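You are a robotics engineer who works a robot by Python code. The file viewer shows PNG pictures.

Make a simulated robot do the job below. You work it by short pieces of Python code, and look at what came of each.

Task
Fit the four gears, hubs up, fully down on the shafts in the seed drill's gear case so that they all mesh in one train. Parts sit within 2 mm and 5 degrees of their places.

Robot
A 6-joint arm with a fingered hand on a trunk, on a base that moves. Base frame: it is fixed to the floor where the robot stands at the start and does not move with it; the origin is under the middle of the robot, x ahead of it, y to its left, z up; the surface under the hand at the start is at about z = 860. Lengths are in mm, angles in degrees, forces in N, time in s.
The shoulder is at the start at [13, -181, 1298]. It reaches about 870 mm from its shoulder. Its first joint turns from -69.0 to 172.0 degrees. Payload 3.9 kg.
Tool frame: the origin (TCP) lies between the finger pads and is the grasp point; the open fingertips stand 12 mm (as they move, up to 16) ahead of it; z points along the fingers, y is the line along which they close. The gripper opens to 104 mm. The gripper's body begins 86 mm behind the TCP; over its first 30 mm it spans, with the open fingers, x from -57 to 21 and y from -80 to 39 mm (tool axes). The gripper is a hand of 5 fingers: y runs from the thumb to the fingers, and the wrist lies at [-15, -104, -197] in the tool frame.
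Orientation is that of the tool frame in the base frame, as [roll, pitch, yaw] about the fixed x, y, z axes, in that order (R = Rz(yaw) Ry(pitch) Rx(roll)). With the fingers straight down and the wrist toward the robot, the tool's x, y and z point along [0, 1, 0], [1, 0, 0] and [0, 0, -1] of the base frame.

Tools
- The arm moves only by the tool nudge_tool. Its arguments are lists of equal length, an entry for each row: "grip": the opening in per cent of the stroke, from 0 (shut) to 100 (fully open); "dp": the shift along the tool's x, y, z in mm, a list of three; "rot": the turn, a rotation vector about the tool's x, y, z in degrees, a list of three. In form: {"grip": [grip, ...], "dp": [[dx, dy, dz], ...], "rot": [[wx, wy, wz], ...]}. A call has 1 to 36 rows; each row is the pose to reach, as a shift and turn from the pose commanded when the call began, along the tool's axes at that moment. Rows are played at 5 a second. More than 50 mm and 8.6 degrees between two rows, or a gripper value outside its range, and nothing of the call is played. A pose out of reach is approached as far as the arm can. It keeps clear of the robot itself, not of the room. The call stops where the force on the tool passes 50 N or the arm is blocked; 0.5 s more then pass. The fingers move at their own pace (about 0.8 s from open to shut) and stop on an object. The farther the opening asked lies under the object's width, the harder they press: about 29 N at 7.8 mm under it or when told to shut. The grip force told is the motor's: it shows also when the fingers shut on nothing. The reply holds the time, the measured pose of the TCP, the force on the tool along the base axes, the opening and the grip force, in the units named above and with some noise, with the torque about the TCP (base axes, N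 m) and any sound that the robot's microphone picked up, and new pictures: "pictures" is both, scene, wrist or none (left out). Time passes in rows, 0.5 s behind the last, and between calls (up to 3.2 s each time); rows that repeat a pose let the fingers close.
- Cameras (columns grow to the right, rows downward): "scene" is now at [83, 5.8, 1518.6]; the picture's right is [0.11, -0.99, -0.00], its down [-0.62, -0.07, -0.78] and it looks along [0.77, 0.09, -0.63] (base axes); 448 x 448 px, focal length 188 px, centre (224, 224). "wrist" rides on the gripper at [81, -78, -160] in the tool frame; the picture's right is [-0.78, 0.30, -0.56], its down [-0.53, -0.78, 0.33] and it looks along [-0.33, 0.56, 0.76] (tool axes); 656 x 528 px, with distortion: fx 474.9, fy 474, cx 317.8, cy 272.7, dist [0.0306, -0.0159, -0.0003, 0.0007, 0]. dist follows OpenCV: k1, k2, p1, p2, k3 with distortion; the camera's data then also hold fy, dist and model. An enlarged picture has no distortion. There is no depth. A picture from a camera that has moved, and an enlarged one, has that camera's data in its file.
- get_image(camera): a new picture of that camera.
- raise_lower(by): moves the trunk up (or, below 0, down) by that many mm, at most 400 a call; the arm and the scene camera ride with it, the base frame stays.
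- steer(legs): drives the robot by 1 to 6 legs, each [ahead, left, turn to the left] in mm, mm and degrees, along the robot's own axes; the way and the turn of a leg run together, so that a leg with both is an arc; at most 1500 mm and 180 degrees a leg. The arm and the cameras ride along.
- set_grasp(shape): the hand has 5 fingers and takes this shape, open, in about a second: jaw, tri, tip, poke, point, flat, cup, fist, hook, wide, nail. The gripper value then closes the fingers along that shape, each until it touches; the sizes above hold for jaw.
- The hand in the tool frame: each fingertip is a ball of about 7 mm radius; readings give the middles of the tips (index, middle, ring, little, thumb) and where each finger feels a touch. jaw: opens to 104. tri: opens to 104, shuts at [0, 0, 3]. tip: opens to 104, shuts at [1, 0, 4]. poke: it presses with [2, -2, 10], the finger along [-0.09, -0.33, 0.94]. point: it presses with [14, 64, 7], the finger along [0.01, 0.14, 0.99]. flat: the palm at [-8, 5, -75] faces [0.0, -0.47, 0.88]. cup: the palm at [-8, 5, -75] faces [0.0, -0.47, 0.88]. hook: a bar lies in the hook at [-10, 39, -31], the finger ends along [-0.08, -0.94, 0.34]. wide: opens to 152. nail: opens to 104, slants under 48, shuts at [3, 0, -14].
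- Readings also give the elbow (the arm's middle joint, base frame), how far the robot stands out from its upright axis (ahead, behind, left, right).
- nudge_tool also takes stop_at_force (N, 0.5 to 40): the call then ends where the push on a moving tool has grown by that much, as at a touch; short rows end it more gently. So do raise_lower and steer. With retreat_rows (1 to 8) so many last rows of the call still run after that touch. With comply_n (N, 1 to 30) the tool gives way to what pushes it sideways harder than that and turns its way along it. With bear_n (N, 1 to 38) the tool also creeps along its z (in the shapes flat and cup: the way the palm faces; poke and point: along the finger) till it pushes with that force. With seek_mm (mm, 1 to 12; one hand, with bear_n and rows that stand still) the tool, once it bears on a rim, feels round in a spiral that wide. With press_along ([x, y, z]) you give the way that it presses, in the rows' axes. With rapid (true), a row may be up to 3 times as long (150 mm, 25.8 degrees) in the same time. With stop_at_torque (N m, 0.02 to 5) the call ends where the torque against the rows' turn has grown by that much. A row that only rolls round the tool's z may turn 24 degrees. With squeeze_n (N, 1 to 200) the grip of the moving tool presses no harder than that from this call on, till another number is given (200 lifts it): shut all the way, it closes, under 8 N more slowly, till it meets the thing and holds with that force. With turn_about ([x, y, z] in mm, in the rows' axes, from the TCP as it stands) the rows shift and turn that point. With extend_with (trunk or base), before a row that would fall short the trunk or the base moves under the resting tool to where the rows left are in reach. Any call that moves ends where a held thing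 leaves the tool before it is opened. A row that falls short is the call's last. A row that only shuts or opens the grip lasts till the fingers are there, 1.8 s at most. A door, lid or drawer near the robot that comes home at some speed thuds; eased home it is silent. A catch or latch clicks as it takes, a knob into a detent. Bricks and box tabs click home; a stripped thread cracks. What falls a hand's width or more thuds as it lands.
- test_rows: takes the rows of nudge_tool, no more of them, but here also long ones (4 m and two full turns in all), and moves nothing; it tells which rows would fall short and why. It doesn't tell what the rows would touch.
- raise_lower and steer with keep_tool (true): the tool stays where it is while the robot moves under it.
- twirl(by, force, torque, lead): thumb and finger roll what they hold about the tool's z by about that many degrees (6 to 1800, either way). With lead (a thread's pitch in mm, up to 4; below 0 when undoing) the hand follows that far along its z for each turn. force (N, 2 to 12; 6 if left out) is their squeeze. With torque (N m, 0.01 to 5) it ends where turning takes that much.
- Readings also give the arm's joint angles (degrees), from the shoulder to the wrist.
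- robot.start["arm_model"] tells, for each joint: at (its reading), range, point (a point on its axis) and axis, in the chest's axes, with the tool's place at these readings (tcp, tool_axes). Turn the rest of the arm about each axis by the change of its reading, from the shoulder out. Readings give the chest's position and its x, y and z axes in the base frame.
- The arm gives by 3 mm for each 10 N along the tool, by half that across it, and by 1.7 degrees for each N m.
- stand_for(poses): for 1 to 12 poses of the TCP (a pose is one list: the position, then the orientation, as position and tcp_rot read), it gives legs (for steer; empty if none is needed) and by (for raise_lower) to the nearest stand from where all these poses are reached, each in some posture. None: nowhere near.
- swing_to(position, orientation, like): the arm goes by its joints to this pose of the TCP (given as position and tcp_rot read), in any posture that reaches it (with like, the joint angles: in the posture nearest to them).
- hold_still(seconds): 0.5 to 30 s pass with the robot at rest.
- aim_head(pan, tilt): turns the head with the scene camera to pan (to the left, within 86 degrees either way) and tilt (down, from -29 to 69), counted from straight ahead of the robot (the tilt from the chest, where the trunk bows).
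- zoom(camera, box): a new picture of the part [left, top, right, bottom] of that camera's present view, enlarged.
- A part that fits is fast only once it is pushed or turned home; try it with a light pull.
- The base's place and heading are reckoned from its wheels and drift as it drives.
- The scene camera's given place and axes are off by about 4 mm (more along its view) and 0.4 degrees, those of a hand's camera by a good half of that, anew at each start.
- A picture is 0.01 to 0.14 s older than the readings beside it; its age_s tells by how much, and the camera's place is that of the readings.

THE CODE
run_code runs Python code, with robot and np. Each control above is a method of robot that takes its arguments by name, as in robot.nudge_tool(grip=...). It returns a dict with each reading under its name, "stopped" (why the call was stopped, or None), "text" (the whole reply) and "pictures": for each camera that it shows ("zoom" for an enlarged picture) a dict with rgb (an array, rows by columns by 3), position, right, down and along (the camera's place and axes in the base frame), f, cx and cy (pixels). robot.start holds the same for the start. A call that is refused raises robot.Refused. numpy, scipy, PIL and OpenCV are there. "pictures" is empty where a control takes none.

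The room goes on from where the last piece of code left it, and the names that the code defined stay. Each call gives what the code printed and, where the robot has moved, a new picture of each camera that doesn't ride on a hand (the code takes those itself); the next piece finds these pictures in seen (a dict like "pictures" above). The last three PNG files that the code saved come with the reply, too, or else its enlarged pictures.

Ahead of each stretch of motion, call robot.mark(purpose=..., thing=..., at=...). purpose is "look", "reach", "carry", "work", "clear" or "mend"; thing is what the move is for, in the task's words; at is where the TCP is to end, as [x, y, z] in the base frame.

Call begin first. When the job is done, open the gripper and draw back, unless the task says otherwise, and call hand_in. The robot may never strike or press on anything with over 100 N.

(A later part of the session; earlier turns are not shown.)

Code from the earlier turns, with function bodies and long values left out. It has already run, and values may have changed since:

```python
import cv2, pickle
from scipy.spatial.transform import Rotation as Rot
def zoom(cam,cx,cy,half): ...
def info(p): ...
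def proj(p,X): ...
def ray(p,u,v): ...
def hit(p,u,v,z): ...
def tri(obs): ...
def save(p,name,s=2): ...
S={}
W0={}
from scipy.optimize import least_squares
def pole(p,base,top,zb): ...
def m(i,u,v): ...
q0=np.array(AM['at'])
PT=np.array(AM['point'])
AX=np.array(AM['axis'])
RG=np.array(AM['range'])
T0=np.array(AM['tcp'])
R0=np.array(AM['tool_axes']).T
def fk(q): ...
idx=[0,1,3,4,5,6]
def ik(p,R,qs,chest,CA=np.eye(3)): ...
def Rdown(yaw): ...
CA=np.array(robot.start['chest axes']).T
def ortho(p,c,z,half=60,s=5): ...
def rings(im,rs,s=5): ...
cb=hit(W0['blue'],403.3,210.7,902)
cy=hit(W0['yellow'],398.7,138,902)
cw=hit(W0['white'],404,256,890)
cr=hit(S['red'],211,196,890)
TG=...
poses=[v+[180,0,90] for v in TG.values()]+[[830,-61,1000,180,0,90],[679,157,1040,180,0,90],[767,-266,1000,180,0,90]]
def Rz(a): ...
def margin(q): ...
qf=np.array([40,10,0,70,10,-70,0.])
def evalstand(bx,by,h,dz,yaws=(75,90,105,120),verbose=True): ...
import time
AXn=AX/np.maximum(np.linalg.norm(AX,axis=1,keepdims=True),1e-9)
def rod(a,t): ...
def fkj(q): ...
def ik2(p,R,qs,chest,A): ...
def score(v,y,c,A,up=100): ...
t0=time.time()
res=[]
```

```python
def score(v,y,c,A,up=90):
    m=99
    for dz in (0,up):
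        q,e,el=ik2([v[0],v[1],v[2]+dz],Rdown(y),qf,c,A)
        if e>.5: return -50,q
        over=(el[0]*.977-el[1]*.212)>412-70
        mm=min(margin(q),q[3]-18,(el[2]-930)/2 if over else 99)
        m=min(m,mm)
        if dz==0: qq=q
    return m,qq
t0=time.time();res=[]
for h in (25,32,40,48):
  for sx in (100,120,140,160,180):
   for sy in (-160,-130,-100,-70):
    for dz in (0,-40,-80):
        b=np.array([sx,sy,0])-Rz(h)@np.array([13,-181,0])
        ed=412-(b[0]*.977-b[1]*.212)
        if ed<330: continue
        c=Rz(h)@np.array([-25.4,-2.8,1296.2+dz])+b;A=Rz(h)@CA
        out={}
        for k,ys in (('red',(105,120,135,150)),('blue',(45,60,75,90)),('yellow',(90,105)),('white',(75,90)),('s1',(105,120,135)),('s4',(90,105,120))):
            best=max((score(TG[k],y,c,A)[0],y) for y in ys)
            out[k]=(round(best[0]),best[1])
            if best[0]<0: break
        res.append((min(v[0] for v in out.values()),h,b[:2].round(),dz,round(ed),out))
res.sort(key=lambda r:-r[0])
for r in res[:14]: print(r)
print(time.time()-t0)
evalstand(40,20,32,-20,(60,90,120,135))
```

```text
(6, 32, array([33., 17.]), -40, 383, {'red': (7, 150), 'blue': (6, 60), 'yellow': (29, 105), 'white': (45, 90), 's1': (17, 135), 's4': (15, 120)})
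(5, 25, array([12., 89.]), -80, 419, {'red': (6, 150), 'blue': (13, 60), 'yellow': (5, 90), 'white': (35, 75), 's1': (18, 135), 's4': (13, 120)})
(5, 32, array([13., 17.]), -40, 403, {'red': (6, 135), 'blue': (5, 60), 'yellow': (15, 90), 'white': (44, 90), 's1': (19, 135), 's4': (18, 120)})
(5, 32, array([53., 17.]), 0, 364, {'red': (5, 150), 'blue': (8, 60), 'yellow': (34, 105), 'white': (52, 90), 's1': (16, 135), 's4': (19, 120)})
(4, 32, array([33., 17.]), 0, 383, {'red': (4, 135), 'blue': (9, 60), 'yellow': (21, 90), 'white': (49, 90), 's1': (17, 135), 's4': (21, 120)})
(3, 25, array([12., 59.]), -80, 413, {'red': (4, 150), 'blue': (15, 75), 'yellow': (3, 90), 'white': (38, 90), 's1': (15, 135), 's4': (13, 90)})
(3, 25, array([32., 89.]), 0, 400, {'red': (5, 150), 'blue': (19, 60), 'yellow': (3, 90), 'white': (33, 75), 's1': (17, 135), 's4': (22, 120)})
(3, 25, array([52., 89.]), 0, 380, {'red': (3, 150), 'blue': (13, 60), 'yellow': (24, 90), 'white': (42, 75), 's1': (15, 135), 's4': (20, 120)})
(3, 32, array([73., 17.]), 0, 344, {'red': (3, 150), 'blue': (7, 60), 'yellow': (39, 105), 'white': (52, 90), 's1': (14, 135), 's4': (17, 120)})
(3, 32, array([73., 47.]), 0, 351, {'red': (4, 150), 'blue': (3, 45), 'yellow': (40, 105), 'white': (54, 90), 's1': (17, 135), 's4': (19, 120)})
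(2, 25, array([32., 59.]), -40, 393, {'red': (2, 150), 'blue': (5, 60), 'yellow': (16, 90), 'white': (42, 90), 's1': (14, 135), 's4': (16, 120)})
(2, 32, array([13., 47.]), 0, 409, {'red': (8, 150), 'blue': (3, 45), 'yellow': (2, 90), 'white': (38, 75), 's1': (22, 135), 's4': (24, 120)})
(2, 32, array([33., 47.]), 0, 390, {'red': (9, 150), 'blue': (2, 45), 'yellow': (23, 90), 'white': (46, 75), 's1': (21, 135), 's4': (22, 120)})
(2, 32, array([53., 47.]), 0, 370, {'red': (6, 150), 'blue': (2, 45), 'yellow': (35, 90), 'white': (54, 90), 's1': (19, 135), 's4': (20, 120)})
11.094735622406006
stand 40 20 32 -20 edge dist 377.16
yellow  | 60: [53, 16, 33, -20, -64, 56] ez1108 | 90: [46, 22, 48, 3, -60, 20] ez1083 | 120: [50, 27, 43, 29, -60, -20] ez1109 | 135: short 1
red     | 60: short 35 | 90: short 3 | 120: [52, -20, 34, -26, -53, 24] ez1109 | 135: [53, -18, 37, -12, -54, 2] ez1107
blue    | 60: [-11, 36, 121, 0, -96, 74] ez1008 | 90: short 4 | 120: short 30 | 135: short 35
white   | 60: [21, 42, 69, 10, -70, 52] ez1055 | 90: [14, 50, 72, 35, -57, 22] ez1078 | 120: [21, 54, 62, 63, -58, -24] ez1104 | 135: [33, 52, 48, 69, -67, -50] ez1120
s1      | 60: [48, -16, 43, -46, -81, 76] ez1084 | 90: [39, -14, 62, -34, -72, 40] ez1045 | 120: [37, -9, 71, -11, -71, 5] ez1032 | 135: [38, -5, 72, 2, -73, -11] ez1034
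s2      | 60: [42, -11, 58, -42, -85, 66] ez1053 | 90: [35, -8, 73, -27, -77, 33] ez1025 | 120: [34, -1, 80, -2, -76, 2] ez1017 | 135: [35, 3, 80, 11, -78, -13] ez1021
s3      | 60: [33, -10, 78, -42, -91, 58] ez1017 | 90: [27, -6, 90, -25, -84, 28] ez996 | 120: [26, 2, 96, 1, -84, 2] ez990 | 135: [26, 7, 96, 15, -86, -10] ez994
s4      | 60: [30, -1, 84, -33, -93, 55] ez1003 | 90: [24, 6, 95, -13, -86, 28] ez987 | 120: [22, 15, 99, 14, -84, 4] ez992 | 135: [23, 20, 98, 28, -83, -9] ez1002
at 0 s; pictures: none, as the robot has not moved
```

```python
def detail(bx,by,h,dz,items):
    c=Rz(h)@np.array([-25.4,-2.8,1296.2+dz])+[bx,by,0];A=Rz(h)@CA
    print('stand',bx,by,h,dz)
    for k,y in items:
        s=f'{k:7s}{y:4d}'
        for up in (0,60,110):
            v=TG[k];q,e,el=ik2([v[0],v[1],v[2]+up],Rdown(y),qf,c,A)
            s+=' | '+(f'{np.round(q[idx]).astype(int).tolist()}' if e<.5 else f'short {e:.0f}')
        print(s,el.round())
items=[('red',130),('red',140),('red',150),('s1',125),('yellow',95),('s2',110),('blue',40),('blue',50),('blue',60),('blue',70),('s3',105),('white',80),('s4',100)]
detail(45,35,32,0,items)
detail(40,40,30,0,items)
```

```text
stand 45 35 32 0
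red     130 | [48, -18, 41, -17, -54, 7] | [49, -20, 52, -16, -64, 5] | [51, -21, 57, -16, -71, 4] [ 309.  124. 1123.]
red     140 | [49, -17, 42, -7, -55, -7] | [49, -18, 52, -7, -65, -7] | [52, -19, 57, -8, -73, -7] [ 319.  118. 1124.]
red     150 | [51, -15, 40, 3, -56, -20] | [51, -16, 51, 1, -67, -19] | [53, -17, 56, 1, -75, -18] [ 332.  112. 1129.]
s1      125 | [34, -7, 73, -5, -70, -1] | [37, -7, 79, -5, -79, -1] | [41, -7, 83, -6, -87, -2] [ 330.   50. 1068.]
yellow   95 | [43, 24, 49, 9, -58, 14] | [44, 26, 58, 10, -68, 14] | [47, 27, 62, 11, -75, 14] [ 430. -113. 1115.]
s2      110 | [31, -2, 80, -10, -74, 12] | [35, -2, 86, -10, -84, 11] | [39, -3, 89, -10, -91, 10] [ 338.   22. 1056.]
blue     40 | [-6, 28, 114, -9, -104, 83] | [-2, 34, 122, -3, -115, 84] | [2, 39, 127, 3, -123, 85] [ 293. -271. 1042.]
blue     50 | [-10, 33, 118, -5, -98, 80] | [-8, 41, 126, 4, -108, 84] | [-7, 53, 132, 16, -113, 92] [ 293. -333. 1094.]
blue     60 | [-16, 39, 120, 1, -91, 78] | [-18, 54, 129, 14, -97, 89] | short 30 [ 291. -351. 1113.]
blue     70 | [-22, 47, 122, 6, -82, 77] | short 22 | short 71 [ 287. -349. 1109.]
s3      105 | [22, -1, 95, -11, -82, 15] | [27, -1, 100, -11, -91, 13] | [33, -1, 103, -11, -99, 12] [ 320.   -0. 1033.]
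white    80 | [13, 48, 70, 27, -57, 33] | [12, 54, 79, 32, -64, 37] | [12, 60, 84, 37, -69, 39] [ 357. -321. 1141.]
s4      100 | [20, 11, 98, -3, -82, 21] | [25, 12, 103, -2, -92, 20] | [30, 12, 106, -1, -100, 19] [ 345.  -73. 1029.]
stand 40 40 30 0
red     130 | [50, -19, 38, -17, -52, 7] | [50, -21, 48, -16, -63, 4] | [52, -22, 54, -16, -70, 3] [ 306.  125. 1130.]
red     140 | [51, -18, 38, -7, -53, -8] | [51, -19, 49, -7, -64, -8] | [53, -20, 54, -7, -72, -8] [ 316.  119. 1132.]
red     150 | [54, -16, 35, 3, -54, -21] | [53, -17, 47, 2, -66, -20] | [55, -18, 53, 1, -73, -19] [ 329.  114. 1137.]
s1      125 | [36, -8, 71, -5, -69, -2] | [39, -8, 77, -6, -78, -3] | [43, -9, 80, -6, -85, -3] [ 325.   54. 1074.]
yellow   95 | [48, 22, 42, 8, -55, 11] | [48, 23, 52, 9, -66, 12] | [51, 24, 57, 9, -73, 11] [ 426. -102. 1125.]
s2      110 | [32, -4, 78, -10, -73, 11] | [36, -4, 83, -10, -82, 9] | [40, -4, 86, -10, -89, 8] [ 332.   27. 1062.]
blue     40 | [-2, 25, 112, -12, -103, 79] | [1, 30, 119, -7, -113, 78] | [6, 34, 123, -3, -122, 77] [ 283. -242. 1026.]
blue     50 | [-7, 29, 115, -7, -97, 75] | [-4, 36, 123, 0, -107, 76] | [0, 42, 128, 7, -115, 79] [ 276. -290. 1052.]
blue     60 | [-11, 35, 118, -1, -91, 72] | [-10, 45, 126, 8, -99, 77] | [-13, 62, 133, 23, -101, 91] [ 283. -367. 1141.]
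blue     70 | [-17, 42, 120, 5, -83, 70] | [-22, 62, 129, 18, -85, 86] | short 42 [ 275. -352. 1112.]
s3      105 | [24, -2, 93, -11, -81, 13] | [29, -2, 98, -11, -90, 12] | [34, -3, 100, -12, -98, 10] [ 314.    6. 1038.]
white    80 | [19, 44, 66, 25, -58, 28] | [19, 49, 75, 29, -66, 31] | [20, 54, 79, 32, -71, 32] [ 357. -293. 1122.]
s4      100 | [22, 9, 95, -3, -82, 19] | [27, 9, 100, -3, -91, 18] | [32, 10, 103, -2, -99, 17] [ 338.  -62. 1033.]
at 0 s; pictures: none, as the robot has not moved
```

```python
detail(40,20,40,0,[('red',120),('red',130),('red',140),('s1',120),('s1',130),('yellow',95),('yellow',110),('s2',110),('s2',120)])
detail(40,20,20,0,[('blue',60),('blue',70),('blue',80),('blue',90),('s3',95),('s3',105),('white',75),('white',90),('s4',90),('s4',100)])
detail(40,20,16,0,[('blue',70),('blue',80),('blue',90),('s3',95),('s3',105),('white',75),('white',90),('s4',90),('s4',100)])
```

```text
stand 40 20 40 0
red     120 | [46, -13, 45, -23, -57, 23] | [47, -14, 55, -22, -67, 20] | [50, -15, 60, -21, -74, 18] [ 312.  123. 1110.]
red     130 | [45, -12, 48, -14, -57, 9] | [47, -13, 57, -14, -67, 7] | [49, -13, 62, -13, -74, 6] [ 319.  116. 1107.]
red     140 | [46, -10, 49, -5, -58, -4] | [47, -11, 58, -5, -68, -4] | [50, -11, 63, -5, -75, -4] [ 329.  110. 1108.]
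s1      120 | [31, 0, 78, -6, -72, 10] | [35, 0, 84, -6, -81, 9] | [39, 0, 87, -6, -88, 8] [ 342.   35. 1055.]
s1      130 | [31, 3, 78, 3, -72, -1] | [35, 3, 85, 3, -82, 0] | [39, 3, 88, 3, -89, 0] [ 352.   22. 1055.]
yellow   95 | [34, 33, 57, 15, -60, 21] | [35, 36, 66, 17, -69, 21] | [38, 38, 70, 18, -76, 21] [ 437. -148. 1108.]
yellow  110 | [35, 36, 56, 29, -58, 1] | [35, 39, 65, 30, -67, 4] | [38, 41, 69, 31, -74, 5] [ 441. -165. 1117.]
s2      110 | [27, 6, 85, -6, -76, 19] | [31, 7, 91, -5, -86, 17] | [36, 7, 94, -5, -93, 16] [ 356.   -5. 1045.]
s2      120 | [27, 9, 86, 3, -76, 9] | [31, 10, 92, 4, -86, 9] | [35, 10, 95, 4, -93, 9] [ 365.  -21. 1046.]
stand 40 20 20 0
blue     60 | [6, 10, 109, -18, -89, 47] | [11, 11, 115, -17, -100, 44] | [16, 12, 119, -17, -109, 40] [ 247. -170.  993.]
blue     70 | [3, 13, 111, -11, -86, 41] | [8, 15, 118, -9, -97, 39] | [14, 17, 122, -7, -106, 37] [ 242. -200.  995.]
blue     80 | [1, 18, 114, -3, -83, 34] | [6, 21, 121, 1, -94, 34] | [11, 23, 125, 4, -103, 34] [ 238. -238. 1003.]
blue     90 | [-1, 23, 115, 7, -79, 28] | [3, 27, 122, 11, -89, 31] | [8, 31, 127, 16, -98, 33] [ 234. -283. 1019.]
s3       95 | [31, -18, 78, -28, -74, 19] | [35, -19, 83, -29, -82, 16] | [40, -20, 85, -29, -89, 14] [ 281.   37. 1075.]
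s3      105 | [31, -16, 81, -20, -74, 8] | [35, -17, 85, -21, -83, 6] | [39, -18, 88, -21, -90, 5] [ 287.   26. 1071.]
white    75 | [37, 26, 54, 6, -59, 24] | [38, 28, 63, 8, -69, 23] | [41, 29, 68, 9, -77, 23] [ 367. -226. 1097.]
white    90 | [37, 29, 55, 20, -58, 5] | [38, 31, 64, 21, -67, 7] | [40, 33, 69, 22, -75, 7] [ 365. -246. 1103.]
s4       90 | [30, -10, 81, -22, -76, 21] | [35, -10, 86, -22, -85, 18] | [39, -11, 89, -22, -92, 16] [ 307.  -11. 1062.]
s4      100 | [30, -7, 83, -14, -77, 10] | [34, -8, 88, -14, -86, 9] | [39, -8, 91, -14, -93, 8] [ 312.  -24. 1059.]
stand 40 20 16 0
blue     70 | [7, 7, 108, -15, -85, 34] | [12, 8, 115, -14, -95, 31] | [18, 8, 118, -13, -104, 29] [ 237. -161.  993.]
blue     80 | [6, 11, 111, -6, -83, 27] | [10, 12, 117, -4, -94, 26] | [16, 13, 121, -3, -103, 25] [ 234. -191.  994.]
blue     90 | [4, 15, 112, 3, -80, 20] | [9, 17, 119, 6, -91, 21] | [14, 19, 123, 8, -100, 22] [ 231. -227. 1000.]
s3       95 | [32, -22, 74, -30, -71, 17] | [36, -24, 79, -31, -80, 15] | [41, -24, 82, -31, -86, 13] [ 274.   41. 1086.]
s3      105 | [32, -20, 76, -22, -72, 6] | [36, -22, 81, -23, -81, 4] | [41, -22, 84, -23, -88, 3] [ 279.   32. 1082.]
white    75 | [43, 21, 48, 3, -57, 21] | [43, 22, 58, 4, -68, 20] | [46, 23, 63, 5, -75, 19] [ 367. -210. 1105.]
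white    90 | [43, 23, 49, 17, -56, 1] | [44, 25, 58, 17, -67, 3] | [46, 26, 63, 17, -74, 4] [ 366. -228. 1110.]
s4       90 | [32, -14, 77, -24, -74, 19] | [37, -15, 82, -25, -83, 16] | [41, -15, 85, -25, -89, 14] [ 299.   -3. 1073.]
s4      100 | [32, -12, 79, -16, -74, 8] | [36, -13, 84, -16, -83, 6] | [41, -13, 87, -17, -90, 6] [ 304.  -15. 1070.]
at 0 s; pictures: none, as the robot has not moved
```

```python
robot.mark(purpose='reach',thing='red gear',at=[540,200,1066])
r=robot.steer(legs=[[44,8,40]])
print(r['text'])
robot.mark(purpose='look',thing='gear case',at=list(r['position']))
r=robot.aim_head(pan=-28,tilt=44)
print(r['text'])
W1={'full':robot.get_image(camera='wrist')['pictures']['wrist']}
print(info(W1['full']));print(info(r['pictures']['scene']))
save(W1['full'],'a.png',1.5)
```

```text
t: 2.2
position: [538.5, 199.5, 1066.7]
tcp_rot: [-179.9, 0.0, 129.5]
wrist_force: [-0.1, 0.6, 1.8]
wrist_torque: [-0.02, -0.01, -0.01]
opening: 103.5
grasp_force: 0.0
shape: jaw
fingertips: [[5.6, 58.3, 2.8], [-10.7, 58.9, 4.0], [-28.3, 59.1, -0.1], [-43.4, 57.1, -18.2], [-0.5, -59.1, 2.5]]
joint angles: [31.3, 18.9, 0.0, 114.2, -160.4, 106.7, -172.1]
elbow: [376.5, -71.6, 1044.8]
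trunk travel left (down, up): [-400.0, 57.0]
robot x, y, heading: [40.9, 23.0, 39.7]
stands out: [575.0, 320.0, 284.0, 353.0]
chest position: [19.8, 4.7, 1297.1]
chest axes: [[0.7703, 0.6376, -0.0113], [-0.6377, 0.7703, 0.0017], [0.0098, 0.0059, 0.9999]]
head pan, tilt: [6.3, 38.2]
t: 3.6
position: [537.2, 199.5, 1065.2]
tcp_rot: [-179.9, -0.1, 129.5]
wrist_force: [-0.5, 0.1, -0.2]
wrist_torque: [0.01, -0.02, 0.0]
opening: 103.5
grasp_force: 0.1
shape: jaw
fingertips: [[5.6, 58.3, 2.8], [-10.7, 58.9, 4.0], [-28.3, 59.1, -0.1], [-43.4, 57.1, -18.2], [-0.5, -59.1, 2.5]]
joint angles: [31.4, 18.8, 0.0, 114.0, -160.5, 106.6, -172.2]
elbow: [374.4, -73.3, 1044.8]
trunk travel left (down, up): [-400.0, 57.0]
robot x, y, heading: [40.9, 23.0, 39.7]
stands out: [575.0, 320.0, 284.0, 353.0]
chest position: [19.2, 2.9, 1296.7]
chest axes: [[0.7704, 0.6375, -0.0108], [-0.6375, 0.7704, 0.0025], [0.0099, 0.005, 0.9999]]
head pan, tilt: [-28.0, 44.1]
{'position': [427.5, 210.2, 1224.4], 'right': [0.7248, -0.4104, 0.5533], 'down': [-0.2594, -0.9067, -0.3327], 'along': [0.6382, 0.0976, -0.7637], 'f': 474.9, 'cx': 317.8, 'cy': 272.7, 'fy': 474.0, 'dist': [0.0306, -0.0159, -0.0003, 0.0007, 0.0], 'model': 'radial', 'age_s': 0.041}
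{'position': [118.0, 33.3, 1510.0], 'right': [0.2008, -0.9796, 0.0029], 'down': [-0.6884, -0.1432, -0.711], 'along': [0.697, 0.1408, -0.7032], 'f': 188.2, 'cx': 224.0, 'cy': 224.0, 'age_s': 0.027}
at 4 s; pictures: scene, a.png
```

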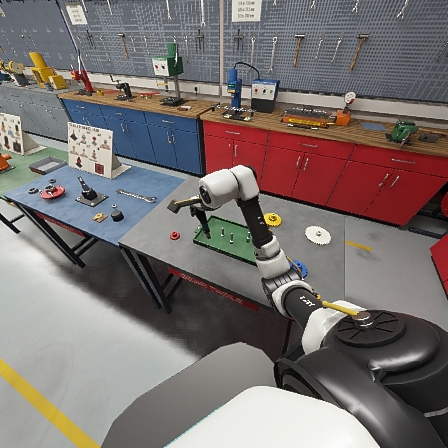

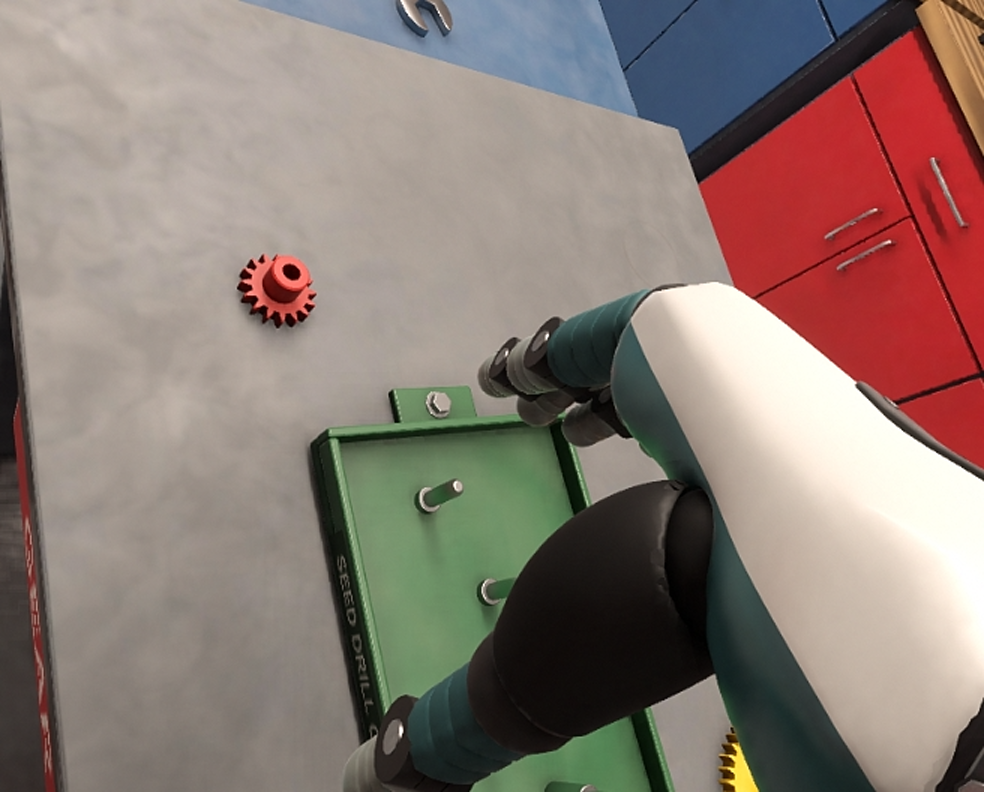

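```python
def zat(cam,X,half,full=None):
    if full is None: full=robot.get_image(camera=cam)['pictures'][cam]
    u,v=proj(full,X)[0];H,Wd=full['rgb'].shape[:2]
    hx=half*Wd/H
    u=min(max(u,hx),Wd-hx);v=min(max(v,half),H-half)
    return robot.zoom(camera=cam,box=[float(u-hx),float(v-half),float(u+hx),float(v+half)])['pictures']['zoom']
W1['red']=zat('wrist',[631,368,875],44,W1['full'])
W1['s1']=zat('wrist',[665,221,890],44,W1['full'])
S1={'full':robot.get_image(camera='scene')['pictures']['scene']}
S1['red']=zat('scene',[631,368,875],15,S1['full'])
S1['white']=zat('scene',[767,-266,875],20,S1['full'])
S1['yellow']=zat('scene',[830,-61,875],20,S1['full'])
S1['case']=zat('scene',[660,120,890],37,S1['full'])
save(np.hstack([W1['red']['rgb'],W1['s1']['rgb']]),'a.png',1)
save(np.vstack([np.hstack([S1['red']['rgb'],S1['white']['rgb']]),np.hstack([S1['yellow']['rgb'],S1['case']['rgb']])]),'b.png',1)
save(np.hstack([ortho(W0['blue'],cb+[38,-8,0],870,15,20),ortho(W0['blue'],cb+[-10,-10,0],884,15,20)]),'c.png',1)
```

```text
at 4 s; pictures: a.png, b.png, c.png
```

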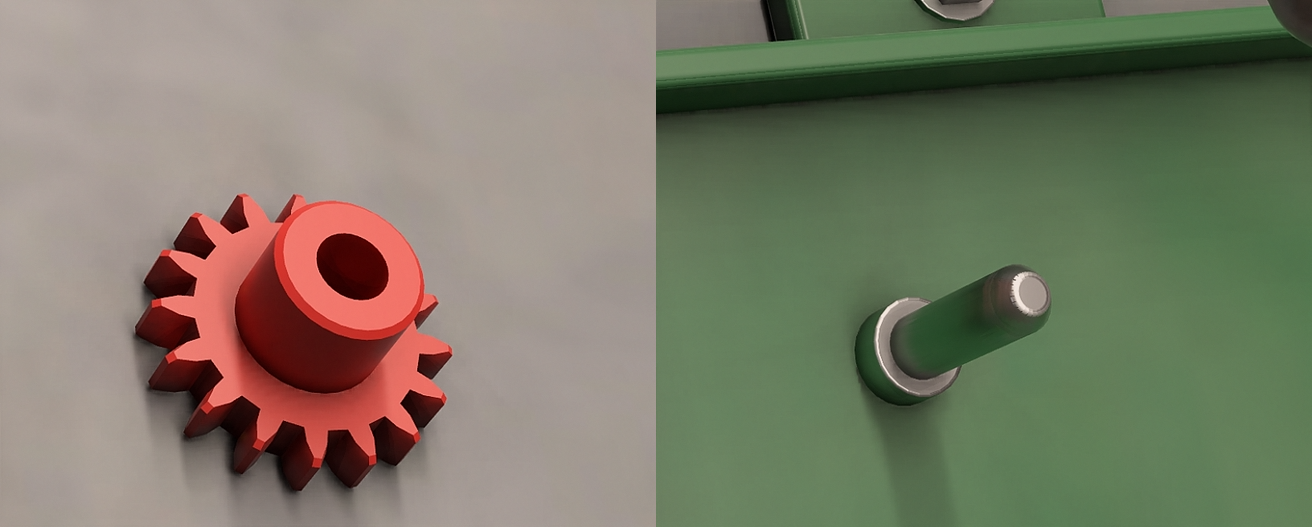

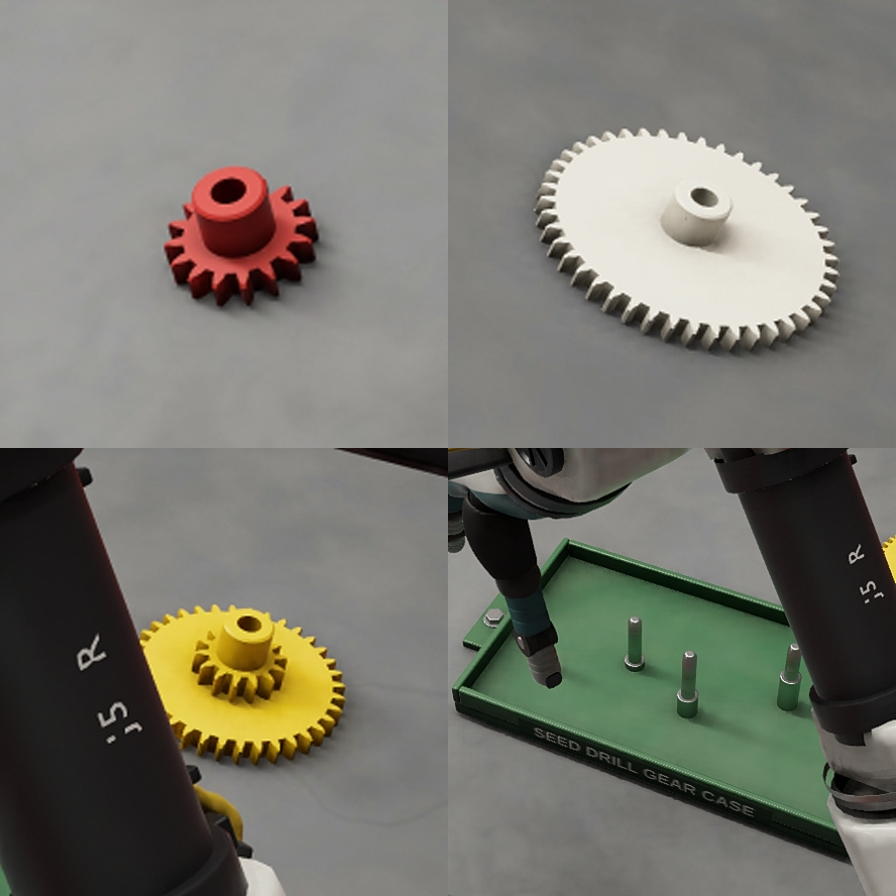

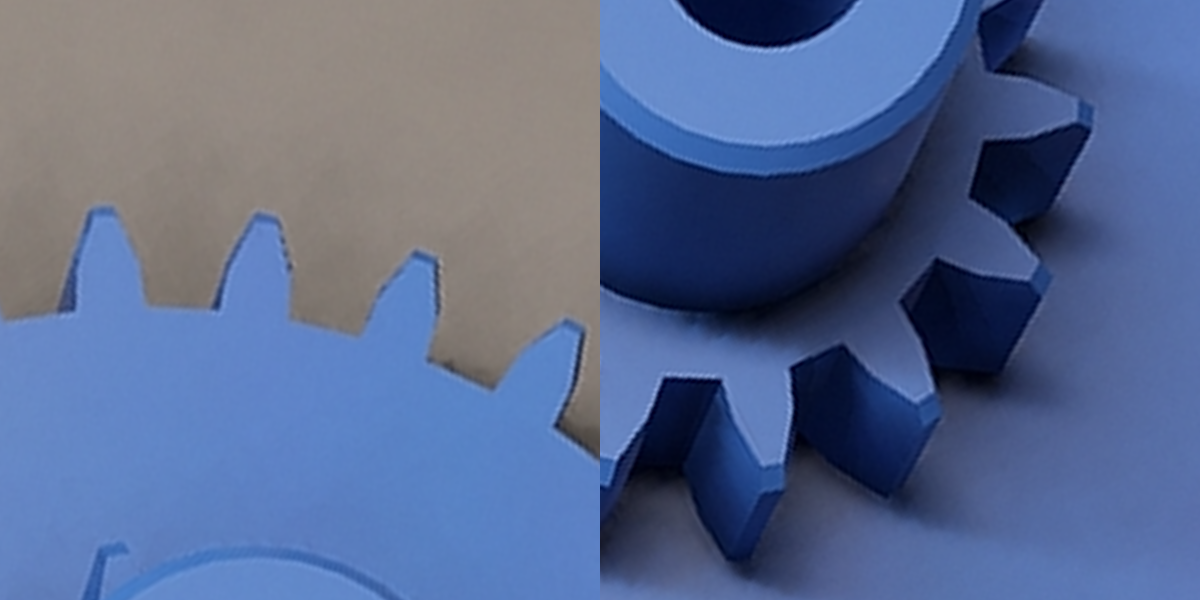

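```python
from scipy.ndimage import map_coordinates, gaussian_filter
G=dict(red=dict(N=16,n=0,H=30.,hw=10.),yellow=dict(N=36,n=14,H=42.,hw=10.,hp=24.),blue=dict(N=32,n=14,H=42.,hw=10.,hp=24.),white=dict(N=44,n=0,H=30.,hw=10.))
RH=5.2
def teeth(N,ph,z):
    rp=1.25*N;prof=[(rp-3.1,1.77),(rp,1.42),(rp+1.7,.62)];Pp=[];Tt=[]
    for sg in (1,-1):
        for (a,b),fr in (((prof[0],prof[1]),(.3,.7)),((prof[1],prof[2]),(.45,))):
            a=np.array([a[0],sg*a[1]]);b=np.array([b[0],sg*b[1]])
            for f in fr: Pp.append(a+(b-a)*f);Tt.append(-sg*(b-a)/np.linalg.norm(b-a))
    for f in (-.08,.08):
        t=2*np.pi/N*(.5+f);Pp.append((rp-3.1)*np.array([np.cos(t),np.sin(t)]));Tt.append(np.array([-np.sin(t),np.cos(t)]))
    Pp=np.array(Pp);Tt=np.array(Tt);a=np.radians(ph)+2*np.pi*np.arange(N)/N
    c,s=np.cos(a)[:,None],np.sin(a)[:,None]
    X=np.stack([c*Pp[:,0]-s*Pp[:,1],s*Pp[:,0]+c*Pp[:,1],np.full((N,len(Pp)),z)],-1).reshape(-1,3)
    Nn=np.stack([c*Tt[:,1]+s*Tt[:,0],s*Tt[:,1]-c*Tt[:,0],np.zeros((N,len(Pp)))],-1).reshape(-1,3)
    return X,Nn
def circ(r,z,n,sg=1):
    a=2*np.pi*np.arange(n)/n;u=np.stack([np.cos(a),np.sin(a),0*a],-1)
    return u*r+[0,0,z],u*sg
def gmodel(g,s):
    d=G[g];parts=[teeth(d['N'],s['ph'],s.get('hw',d['hw']))]
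    if d['n']: parts.append(teeth(d['n'],s['pp'],s.get('hp',d['hp'])))
    parts.append(circ(s.get('rh',RH),s.get('H',d['H']),48,-1))
    X=np.vstack([a for a,b in parts]);Nn=np.vstack([b for a,b in parts])
    R=Rot.from_rotvec(np.radians([s['tx'],s['ty'],0])).as_matrix();o=np.array([s['x'],s['y'],s['z']])
    return X@R.T+o,Nn@R.T,X,R,o
def visible(g,Xl,R,o,cam):
    d=G[g];c=R.T@(cam-o);ok=np.ones(len(Xl),bool)
    cyl=[(11.6,d['H'])]+([(20.5,d['hp'])] if d['n'] else [])
    for r,h in cyl:
        for f in np.linspace(0,1,8):
            z=Xl[:,2]+(h-Xl[:,2])*f;Q=Xl+(c-Xl)*((z-Xl[:,2])/(c[2]-Xl[:,2]))[:,None]
            ok&=~((np.hypot(Q[:,0],Q[:,1])<r)&(Xl[:,2]<h-2))
    return ok
def colour_ok(g,c):
    r,gg,b=c.T;mx=c.max(1)+1e-6
    if g=='red': return (r>1.5*gg)&(r>70)
    if g=='yellow': return (r>1.5*b)&(gg>1.3*b)&(r>90)&(r>gg*.95)
    if g=='blue': return (b>1.3*r)&(b>gg*1.15)&(b>55)
    return (c.min(1)>140)&((mx-c.min(1))<60)
def samp(im,uv): return np.stack([map_coordinates(im[...,k],[uv[...,1]-.5,uv[...,0]-.5],order=1,mode='nearest') for k in range(3)],-1)
def edges(p,g,s,rng):
    if '_f' not in p: p['_f']=gaussian_filter(p['rgb'].astype(float),(.8,.8,0))
    X,Nn,Xl,R,o=gmodel(g,s);uv=proj(p,X);Tn=np.cross(R[:,2],Nn)
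    t=proj(p,X+.1*Tn)-uv;n=np.stack([t[:,1],-t[:,0]],-1);n/=np.linalg.norm(n,axis=1,keepdims=True)
    sc=((proj(p,X+.1*Nn)-uv)*n).sum(1)*10;n*=np.sign(sc)[:,None];ppm=np.median(np.abs(sc))
    k=max(rng*ppm,2);ts=np.linspace(-k,k,int(4*k)+1)
    prof=samp(p['_f'],uv[:,None]+ts[None,:,None]*n[:,None])
    gr=np.linalg.norm(np.gradient(prof,ts,axis=1),axis=2)
    j=np.argmax(gr*np.exp(-(ts/k)**2*1.2),1);i=np.arange(len(j));jj=np.clip(j,1,len(ts)-2)
    a,b,c=gr[i,jj-1],gr[i,jj],gr[i,jj+1];pk=(b>=a)&(b>=c)
    off=ts[jj]+(ts[1]-ts[0])*np.clip(.5*(a-c)/np.minimum(a-2*b+c,-1e-6),-.5,.5)
    e=uv+off[:,None]*n;H,Wd=p['rgb'].shape[:2]
    ok=pk&(b>3)&visible(g,Xl,R,o,p['position'])&(uv[:,0]>3)&(uv[:,0]<Wd-3)&(uv[:,1]>3)&(uv[:,1]<H-3)&colour_ok(g,samp(p['_f'],e-n*max(2,.45*ppm)))
    return e,n,ok,ppm
def gfit(ps,g,s,free=('x','y','z','ph','pp'),sched=(1.3,1,.7,.5,.4,.4)):
    s=dict(s);ps=ps if isinstance(ps,list) else [ps];free=[f for f in free if f!='pp' or G[g]['n']]
    for rng in sched:
        E=[edges(p,g,s,rng) for p in ps]
        def f(x):
            X=gmodel(g,{**s,**dict(zip(free,x))})[0]
            return np.concatenate([(((proj(p,X)-e)*n).sum(1)/ppm)[ok] for p,(e,n,ok,ppm) in zip(ps,E)])
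        r=least_squares(f,[s[k] for k in free],loss='cauchy',f_scale=.12,x_scale=1.,diff_step=None)
        s.update(zip(free,r.x))
    s['res']=float(np.median(np.abs(r.fun)));s['np']=len(r.fun);s['inl']=int((np.abs(r.fun)<.15).sum())
    return s
def phase0(p,g,s,which='w'):
    d=G[g];N=d['N'] if which=='w' else d['n'];z=d['hw'] if which=='w' else d['hp']
    best=[]
    for ph in np.arange(0,360/N,360/N/16):
        s2={**s,('ph' if which=='w' else 'pp'):ph}
        e,n,ok,ppm=edges(p,g,s2,.6);X=gmodel(g,s2)[0]
        sl=slice(0,8*d['N']) if which=='w' else slice(8*d['N'],8*(d['N']+d['n']))
        dd=np.abs(((proj(p,X)-e)*n).sum(1))/ppm
        best.append(((ok&(dd<.45))[sl].sum(),ph))
    return max(best)[1]
def ginit(p,g,uv,ztop):
    c=hit(p,*uv,ztop);s=dict(x=c[0],y=c[1],z=ztop-G[g]['H'],tx=0,ty=0,ph=0,pp=0)
    s['ph']=phase0(p,g,s)
    if G[g]['n']: s['pp']=phase0(p,g,s,'p')
    return s
def draw(p,g,s,im=None,k=2):
    if im is None: im=cv2.resize(p['rgb'],None,fx=k,fy=k,interpolation=cv2.INTER_CUBIC)
    X,Nn,Xl,R,o=gmodel(g,s);v=visible(g,Xl,R,o,p['position'])
    for u in proj(p,X[v]): cv2.circle(im,(int((u[0]*k-.5)*8),int((u[1]*k-.5)*8)),10,(0,255,0) if g!='white' else (255,0,255),-1,cv2.LINE_AA,3)
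    return im
def fs(s): return {k:round(float(v),2) for k,v in s.items()}
def info(p): return {a:(np.round(b,4).tolist() if isinstance(b,np.ndarray) else b) for a,b in p.items() if a not in('rgb','_f')}
sb=gfit(W0['blue'],'blue',{**ginit(W0['blue'],'blue',(403.3,210.7),902),'H':42,'hp':24,'rh':5.2},('x','y','z','ph','pp','H','hp','rh'));print(fs(sb))
sy=gfit(W0['yellow'],'yellow',{**ginit(W0['yellow'],'yellow',(398.7,138),902),'H':42,'hp':24,'rh':5.2},('x','y','z','ph','pp','H','hp','rh'));print(fs(sy))
sr=gfit(W1['red'],'red',{**ginit(W1['red'],'red',(352.5,266.5),890),'H':30,'rh':5.2},('x','y','z','ph','H','rh'));print(fs(sr))
save(draw(W0['blue'],'blue',sb),'a.png',1);save(draw(W0['yellow'],'yellow',sy),'b.png',1);save(draw(W1['red'],'red',sr),'c.png',1)
```

```text
{'x': 567.22, 'y': -162.17, 'z': 856.55, 'tx': 0.0, 'ty': 0.0, 'ph': 3.11, 'pp': 10.72, 'H': 40.1, 'hp': 22.06, 'rh': 5.27, 'res': 0.02, 'np': 306.0, 'inl': 300.0}
{'x': 834.58, 'y': -61.08, 'z': 853.45, 'tx': 0.0, 'ty': 0.0, 'ph': 7.31, 'pp': 19.71, 'H': 42.34, 'hp': 24.29, 'rh': 5.26, 'res': 0.03, 'np': 156.0, 'inl': 141.0}
{'x': 630.18, 'y': 363.51, 'z': 852.32, 'tx': 0.0, 'ty': 0.0, 'ph': 7.63, 'pp': 0.0, 'H': 30.3, 'rh': 5.28, 'res': 0.02, 'np': 73.0, 'inl': 70.0}
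at 4 s; pictures: a.png, b.png, c.png
```

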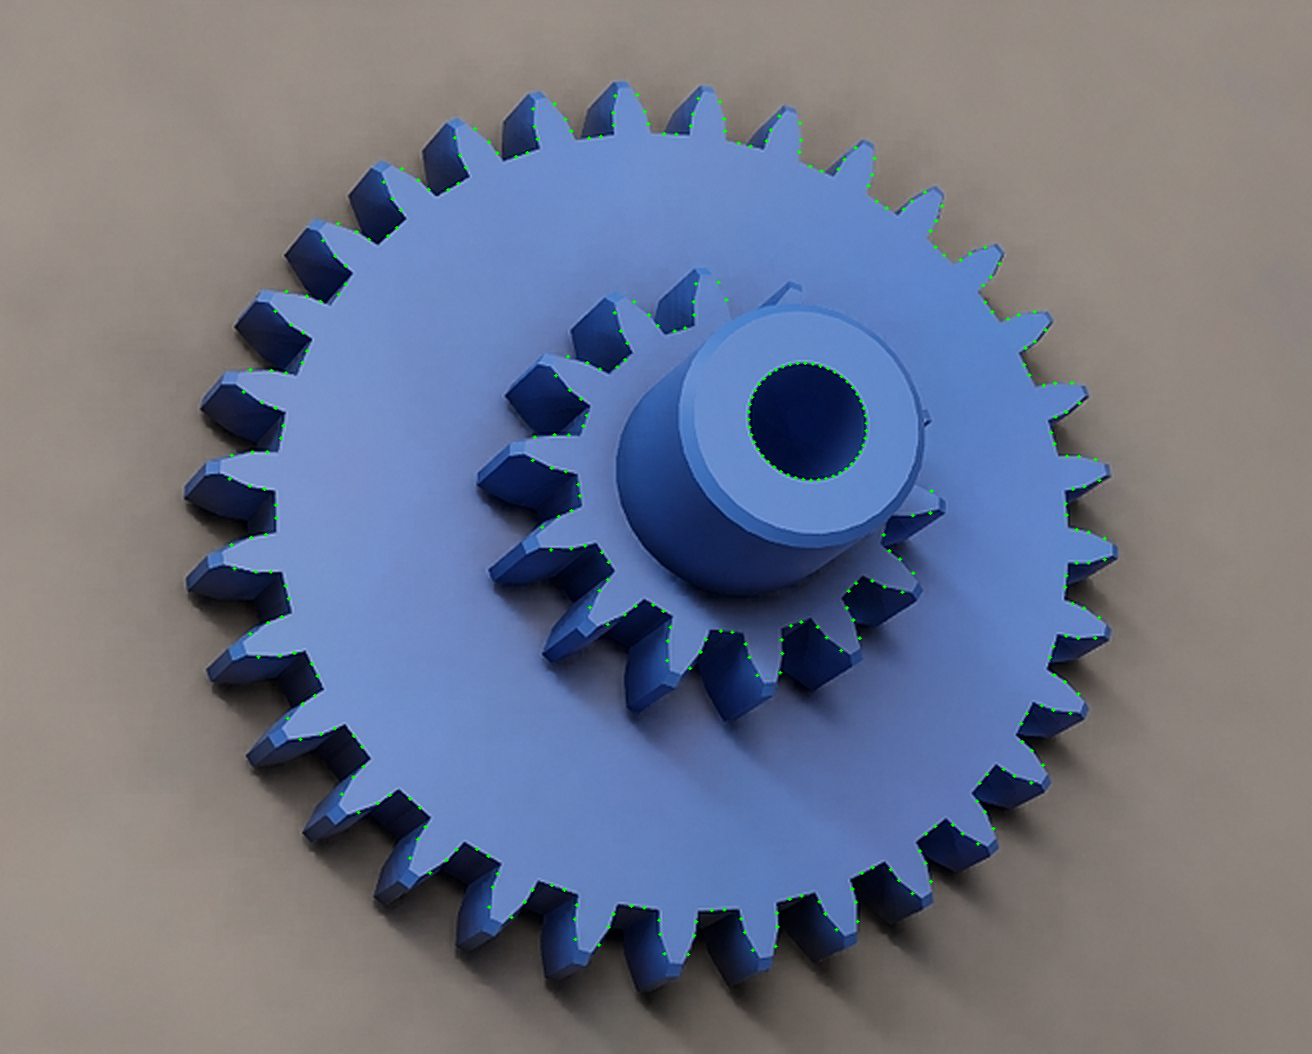

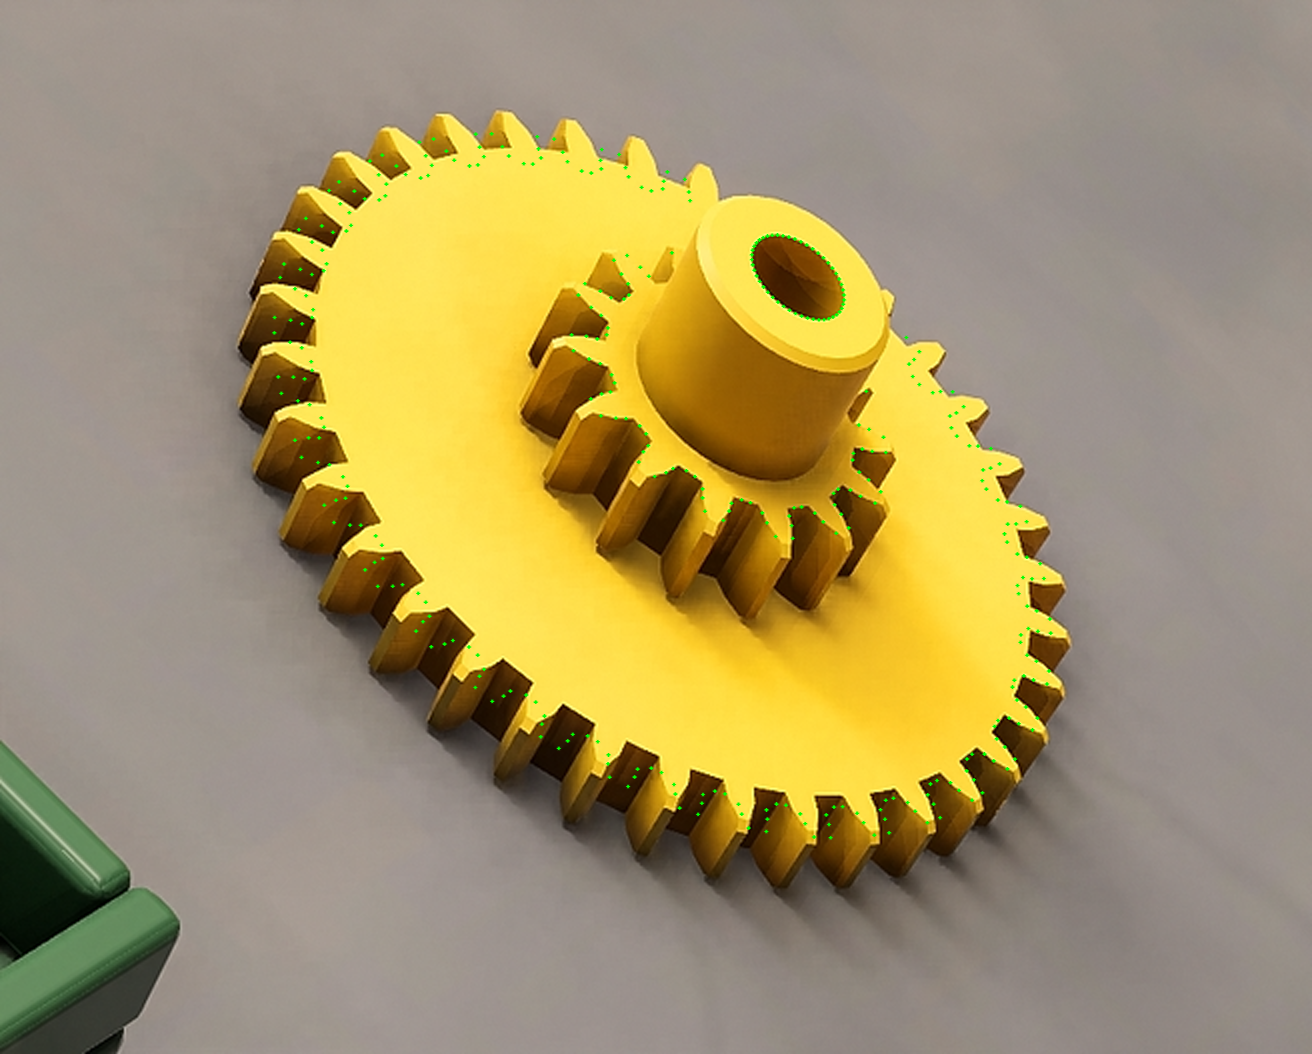

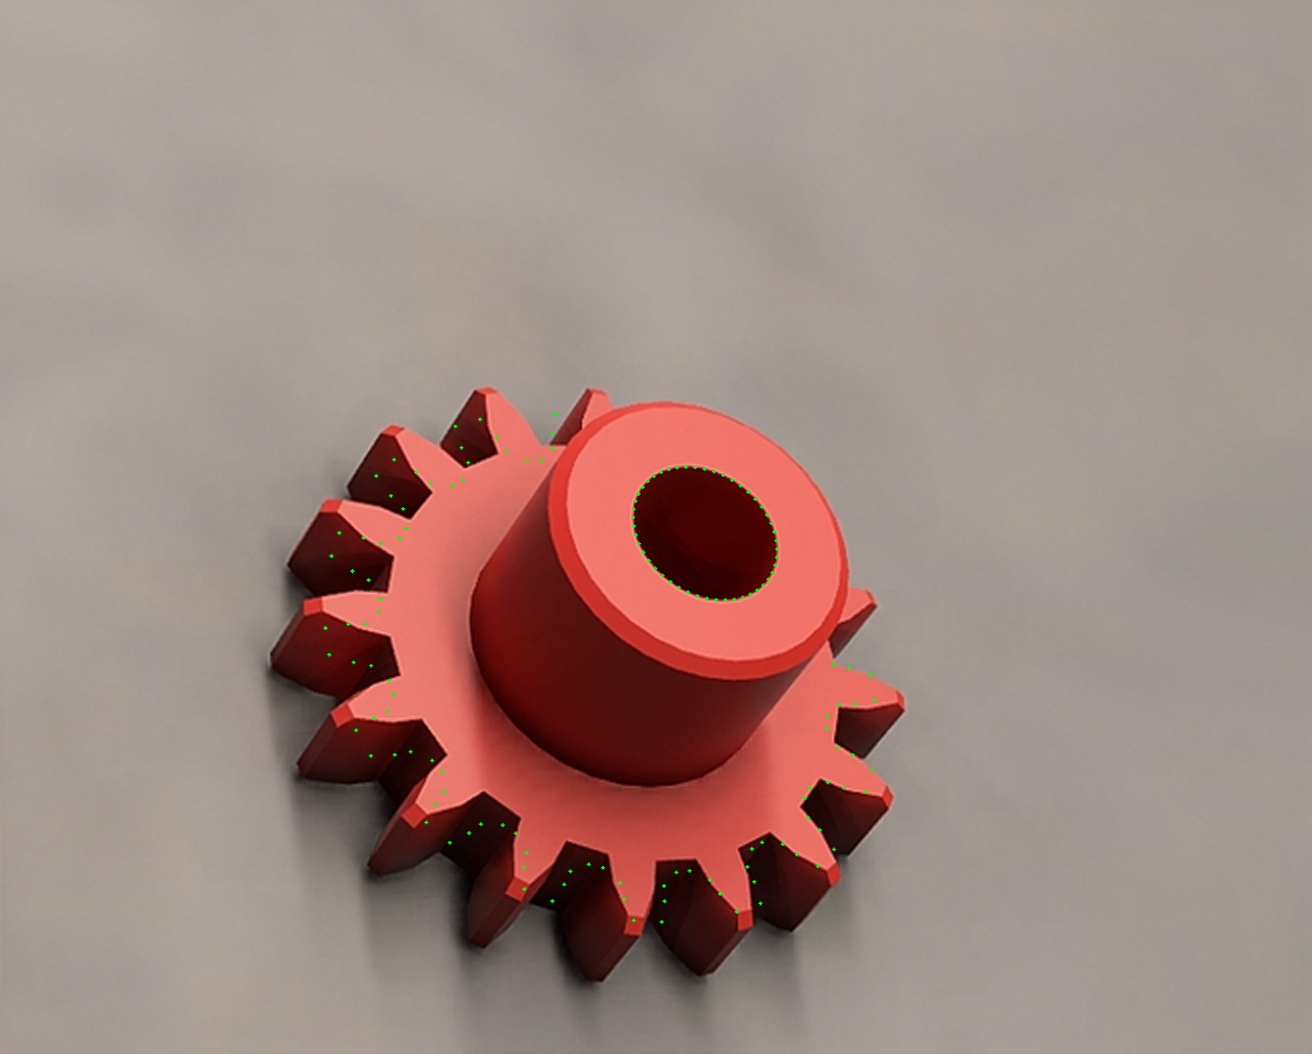

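```python
G=dict(red=dict(N=16,n=0,H=28.,hw=10.),yellow=dict(N=36,n=14,H=40.,hw=10.,hp=22.),blue=dict(N=32,n=14,H=40.,hw=10.,hp=22.),white=dict(N=44,n=0,H=28.,hw=10.))
RH=5.27
def gfind(p,g,uv,zb,free=('x','y','z','ph','pp'),dzs=(0,-4,4)):
    out=[]
    for dz in dzs:
        try: out.append(gfit(p,g,ginit(p,g,uv,zb+dz+G[g]['H']),free))
        except Exception as ex: pass
    return max(out,key=lambda s:s['inl'])
sb=gfind(W0['blue'],'blue',(403.3,210.7),858);print(fs(sb))
sy=gfind(W0['yellow'],'yellow',(398.7,138),858);print(fs(sy))
sr=gfind(W1['red'],'red',(352.5,266.5),858);print(fs(sr))
sw=gfind(W0['white'],'white',(404,256),858);print(fs(sw))
for p,g,s in ((W0['yellow'],'yellow',sy),(W1['red'],'red',sr),(W0['white'],'white',sw)):
    print(g,fs(gfit(p,g,{**s,'H':G[g]['H'],'rh':RH},('x','y','z','ph','pp','H','rh'))))
    print(g,fs(gfit(p,g,s,('x','y','z','ph','pp','tx','ty'))))
def with_bottom(p,g,s,k=2):
    im=draw(p,g,s,k=k);N=G[g]['N'];a=np.radians(s['ph'])+2*np.pi*np.arange(N)/N
    X=np.stack([s['x']+(1.25*N+2.4)*np.cos(a),s['y']+(1.25*N+2.4)*np.sin(a),np.full(N,s['z'])],-1)
    for u in proj(p,X): cv2.circle(im,(int(u[0]*k),int(u[1]*k)),2,(0,255,255),-1)
    return im
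save(with_bottom(W0['yellow'],'yellow',sy),'b.png',1);save(with_bottom(W1['red'],'red',sr),'c.png',1)
print('scene red',fs(gfind(S1['red'],'red',(228,190),858,('x','y','ph'),(0,))))
print('scene white',fs(gfind(S1['white'],'white',(703-448,197),858,('x','y','ph'),(0,))))
print('scene yellow',fs(gfind(S1['yellow'],'yellow',(249,624-448),858,('x','y','ph','pp'),(0,))))
```

```text
{'x': 567.22, 'y': -162.17, 'z': 856.59, 'tx': 0.0, 'ty': 0.0, 'ph': 3.11, 'pp': 10.7, 'res': 0.02, 'np': 311.0, 'inl': 306.0}
{'x': 833.41, 'y': -61.19, 'z': 856.71, 'tx': 0.0, 'ty': 0.0, 'ph': 4.01, 'pp': 19.78, 'res': 0.03, 'np': 305.0, 'inl': 289.0}
{'x': 629.86, 'y': 363.28, 'z': 855.1, 'tx': 0.0, 'ty': 0.0, 'ph': 2.96, 'pp': 0.0, 'res': 0.02, 'np': 132.0, 'inl': 129.0}
{'x': 772.32, 'y': -268.97, 'z': 856.78, 'tx': 0.0, 'ty': 0.0, 'ph': 3.22, 'pp': 0.0, 'res': 0.04, 'np': 205.0, 'inl': 195.0}
yellow {'x': 833.45, 'y': -61.18, 'z': 856.67, 'tx': 0.0, 'ty': 0.0, 'ph': 4.01, 'pp': 19.78, 'res': 0.03, 'np': 303.0, 'inl': 285.0, 'H': 40.03, 'rh': 5.25}
yellow {'x': 833.33, 'y': -61.21, 'z': 856.76, 'tx': -0.04, 'ty': 0.05, 'ph': 4.0, 'pp': 19.76, 'res': 0.03, 'np': 307.0, 'inl': 290.0}
red {'x': 630.11, 'y': 363.47, 'z': 854.63, 'tx': 0.0, 'ty': 0.0, 'ph': 2.96, 'pp': 0.0, 'res': 0.02, 'np': 134.0, 'inl': 132.0, 'H': 28.08, 'rh': 5.28}
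red {'x': 629.9, 'y': 363.32, 'z': 854.97, 'tx': -0.06, 'ty': 0.11, 'ph': 2.97, 'pp': 0.0, 'res': 0.02, 'np': 134.0, 'inl': 132.0}
white {'x': 772.34, 'y': -268.97, 'z': 856.76, 'tx': 0.0, 'ty': 0.0, 'ph': 3.2, 'pp': 0.0, 'res': 0.03, 'np': 196.0, 'inl': 190.0, 'H': 28.05, 'rh': 5.24}
white {'x': 772.18, 'y': -268.93, 'z': 856.93, 'tx': -0.05, 'ty': 0.05, 'ph': 3.2, 'pp': 0.0, 'res': 0.04, 'np': 198.0, 'inl': 190.0}
scene red {'x': 635.13, 'y': 366.03, 'z': 858.0, 'tx': 0.0, 'ty': 0.0, 'ph': 2.83, 'pp': 0.0, 'res': 0.04, 'np': 94.0, 'inl': 90.0}
scene white {'x': 773.3, 'y': -275.5, 'z': 858.0, 'tx': 0.0, 'ty': 0.0, 'ph': 2.59, 'pp': 0.0, 'res': 0.1, 'np': 251.0, 'inl': 152.0}
scene yellow {'x': 837.42, 'y': -67.71, 'z': 858.0, 'tx': 0.0, 'ty': 0.0, 'ph': 3.34, 'pp': 19.05, 'res': 0.08, 'np': 238.0, 'inl': 171.0}
at 4 s; pictures: b.png, c.png
```

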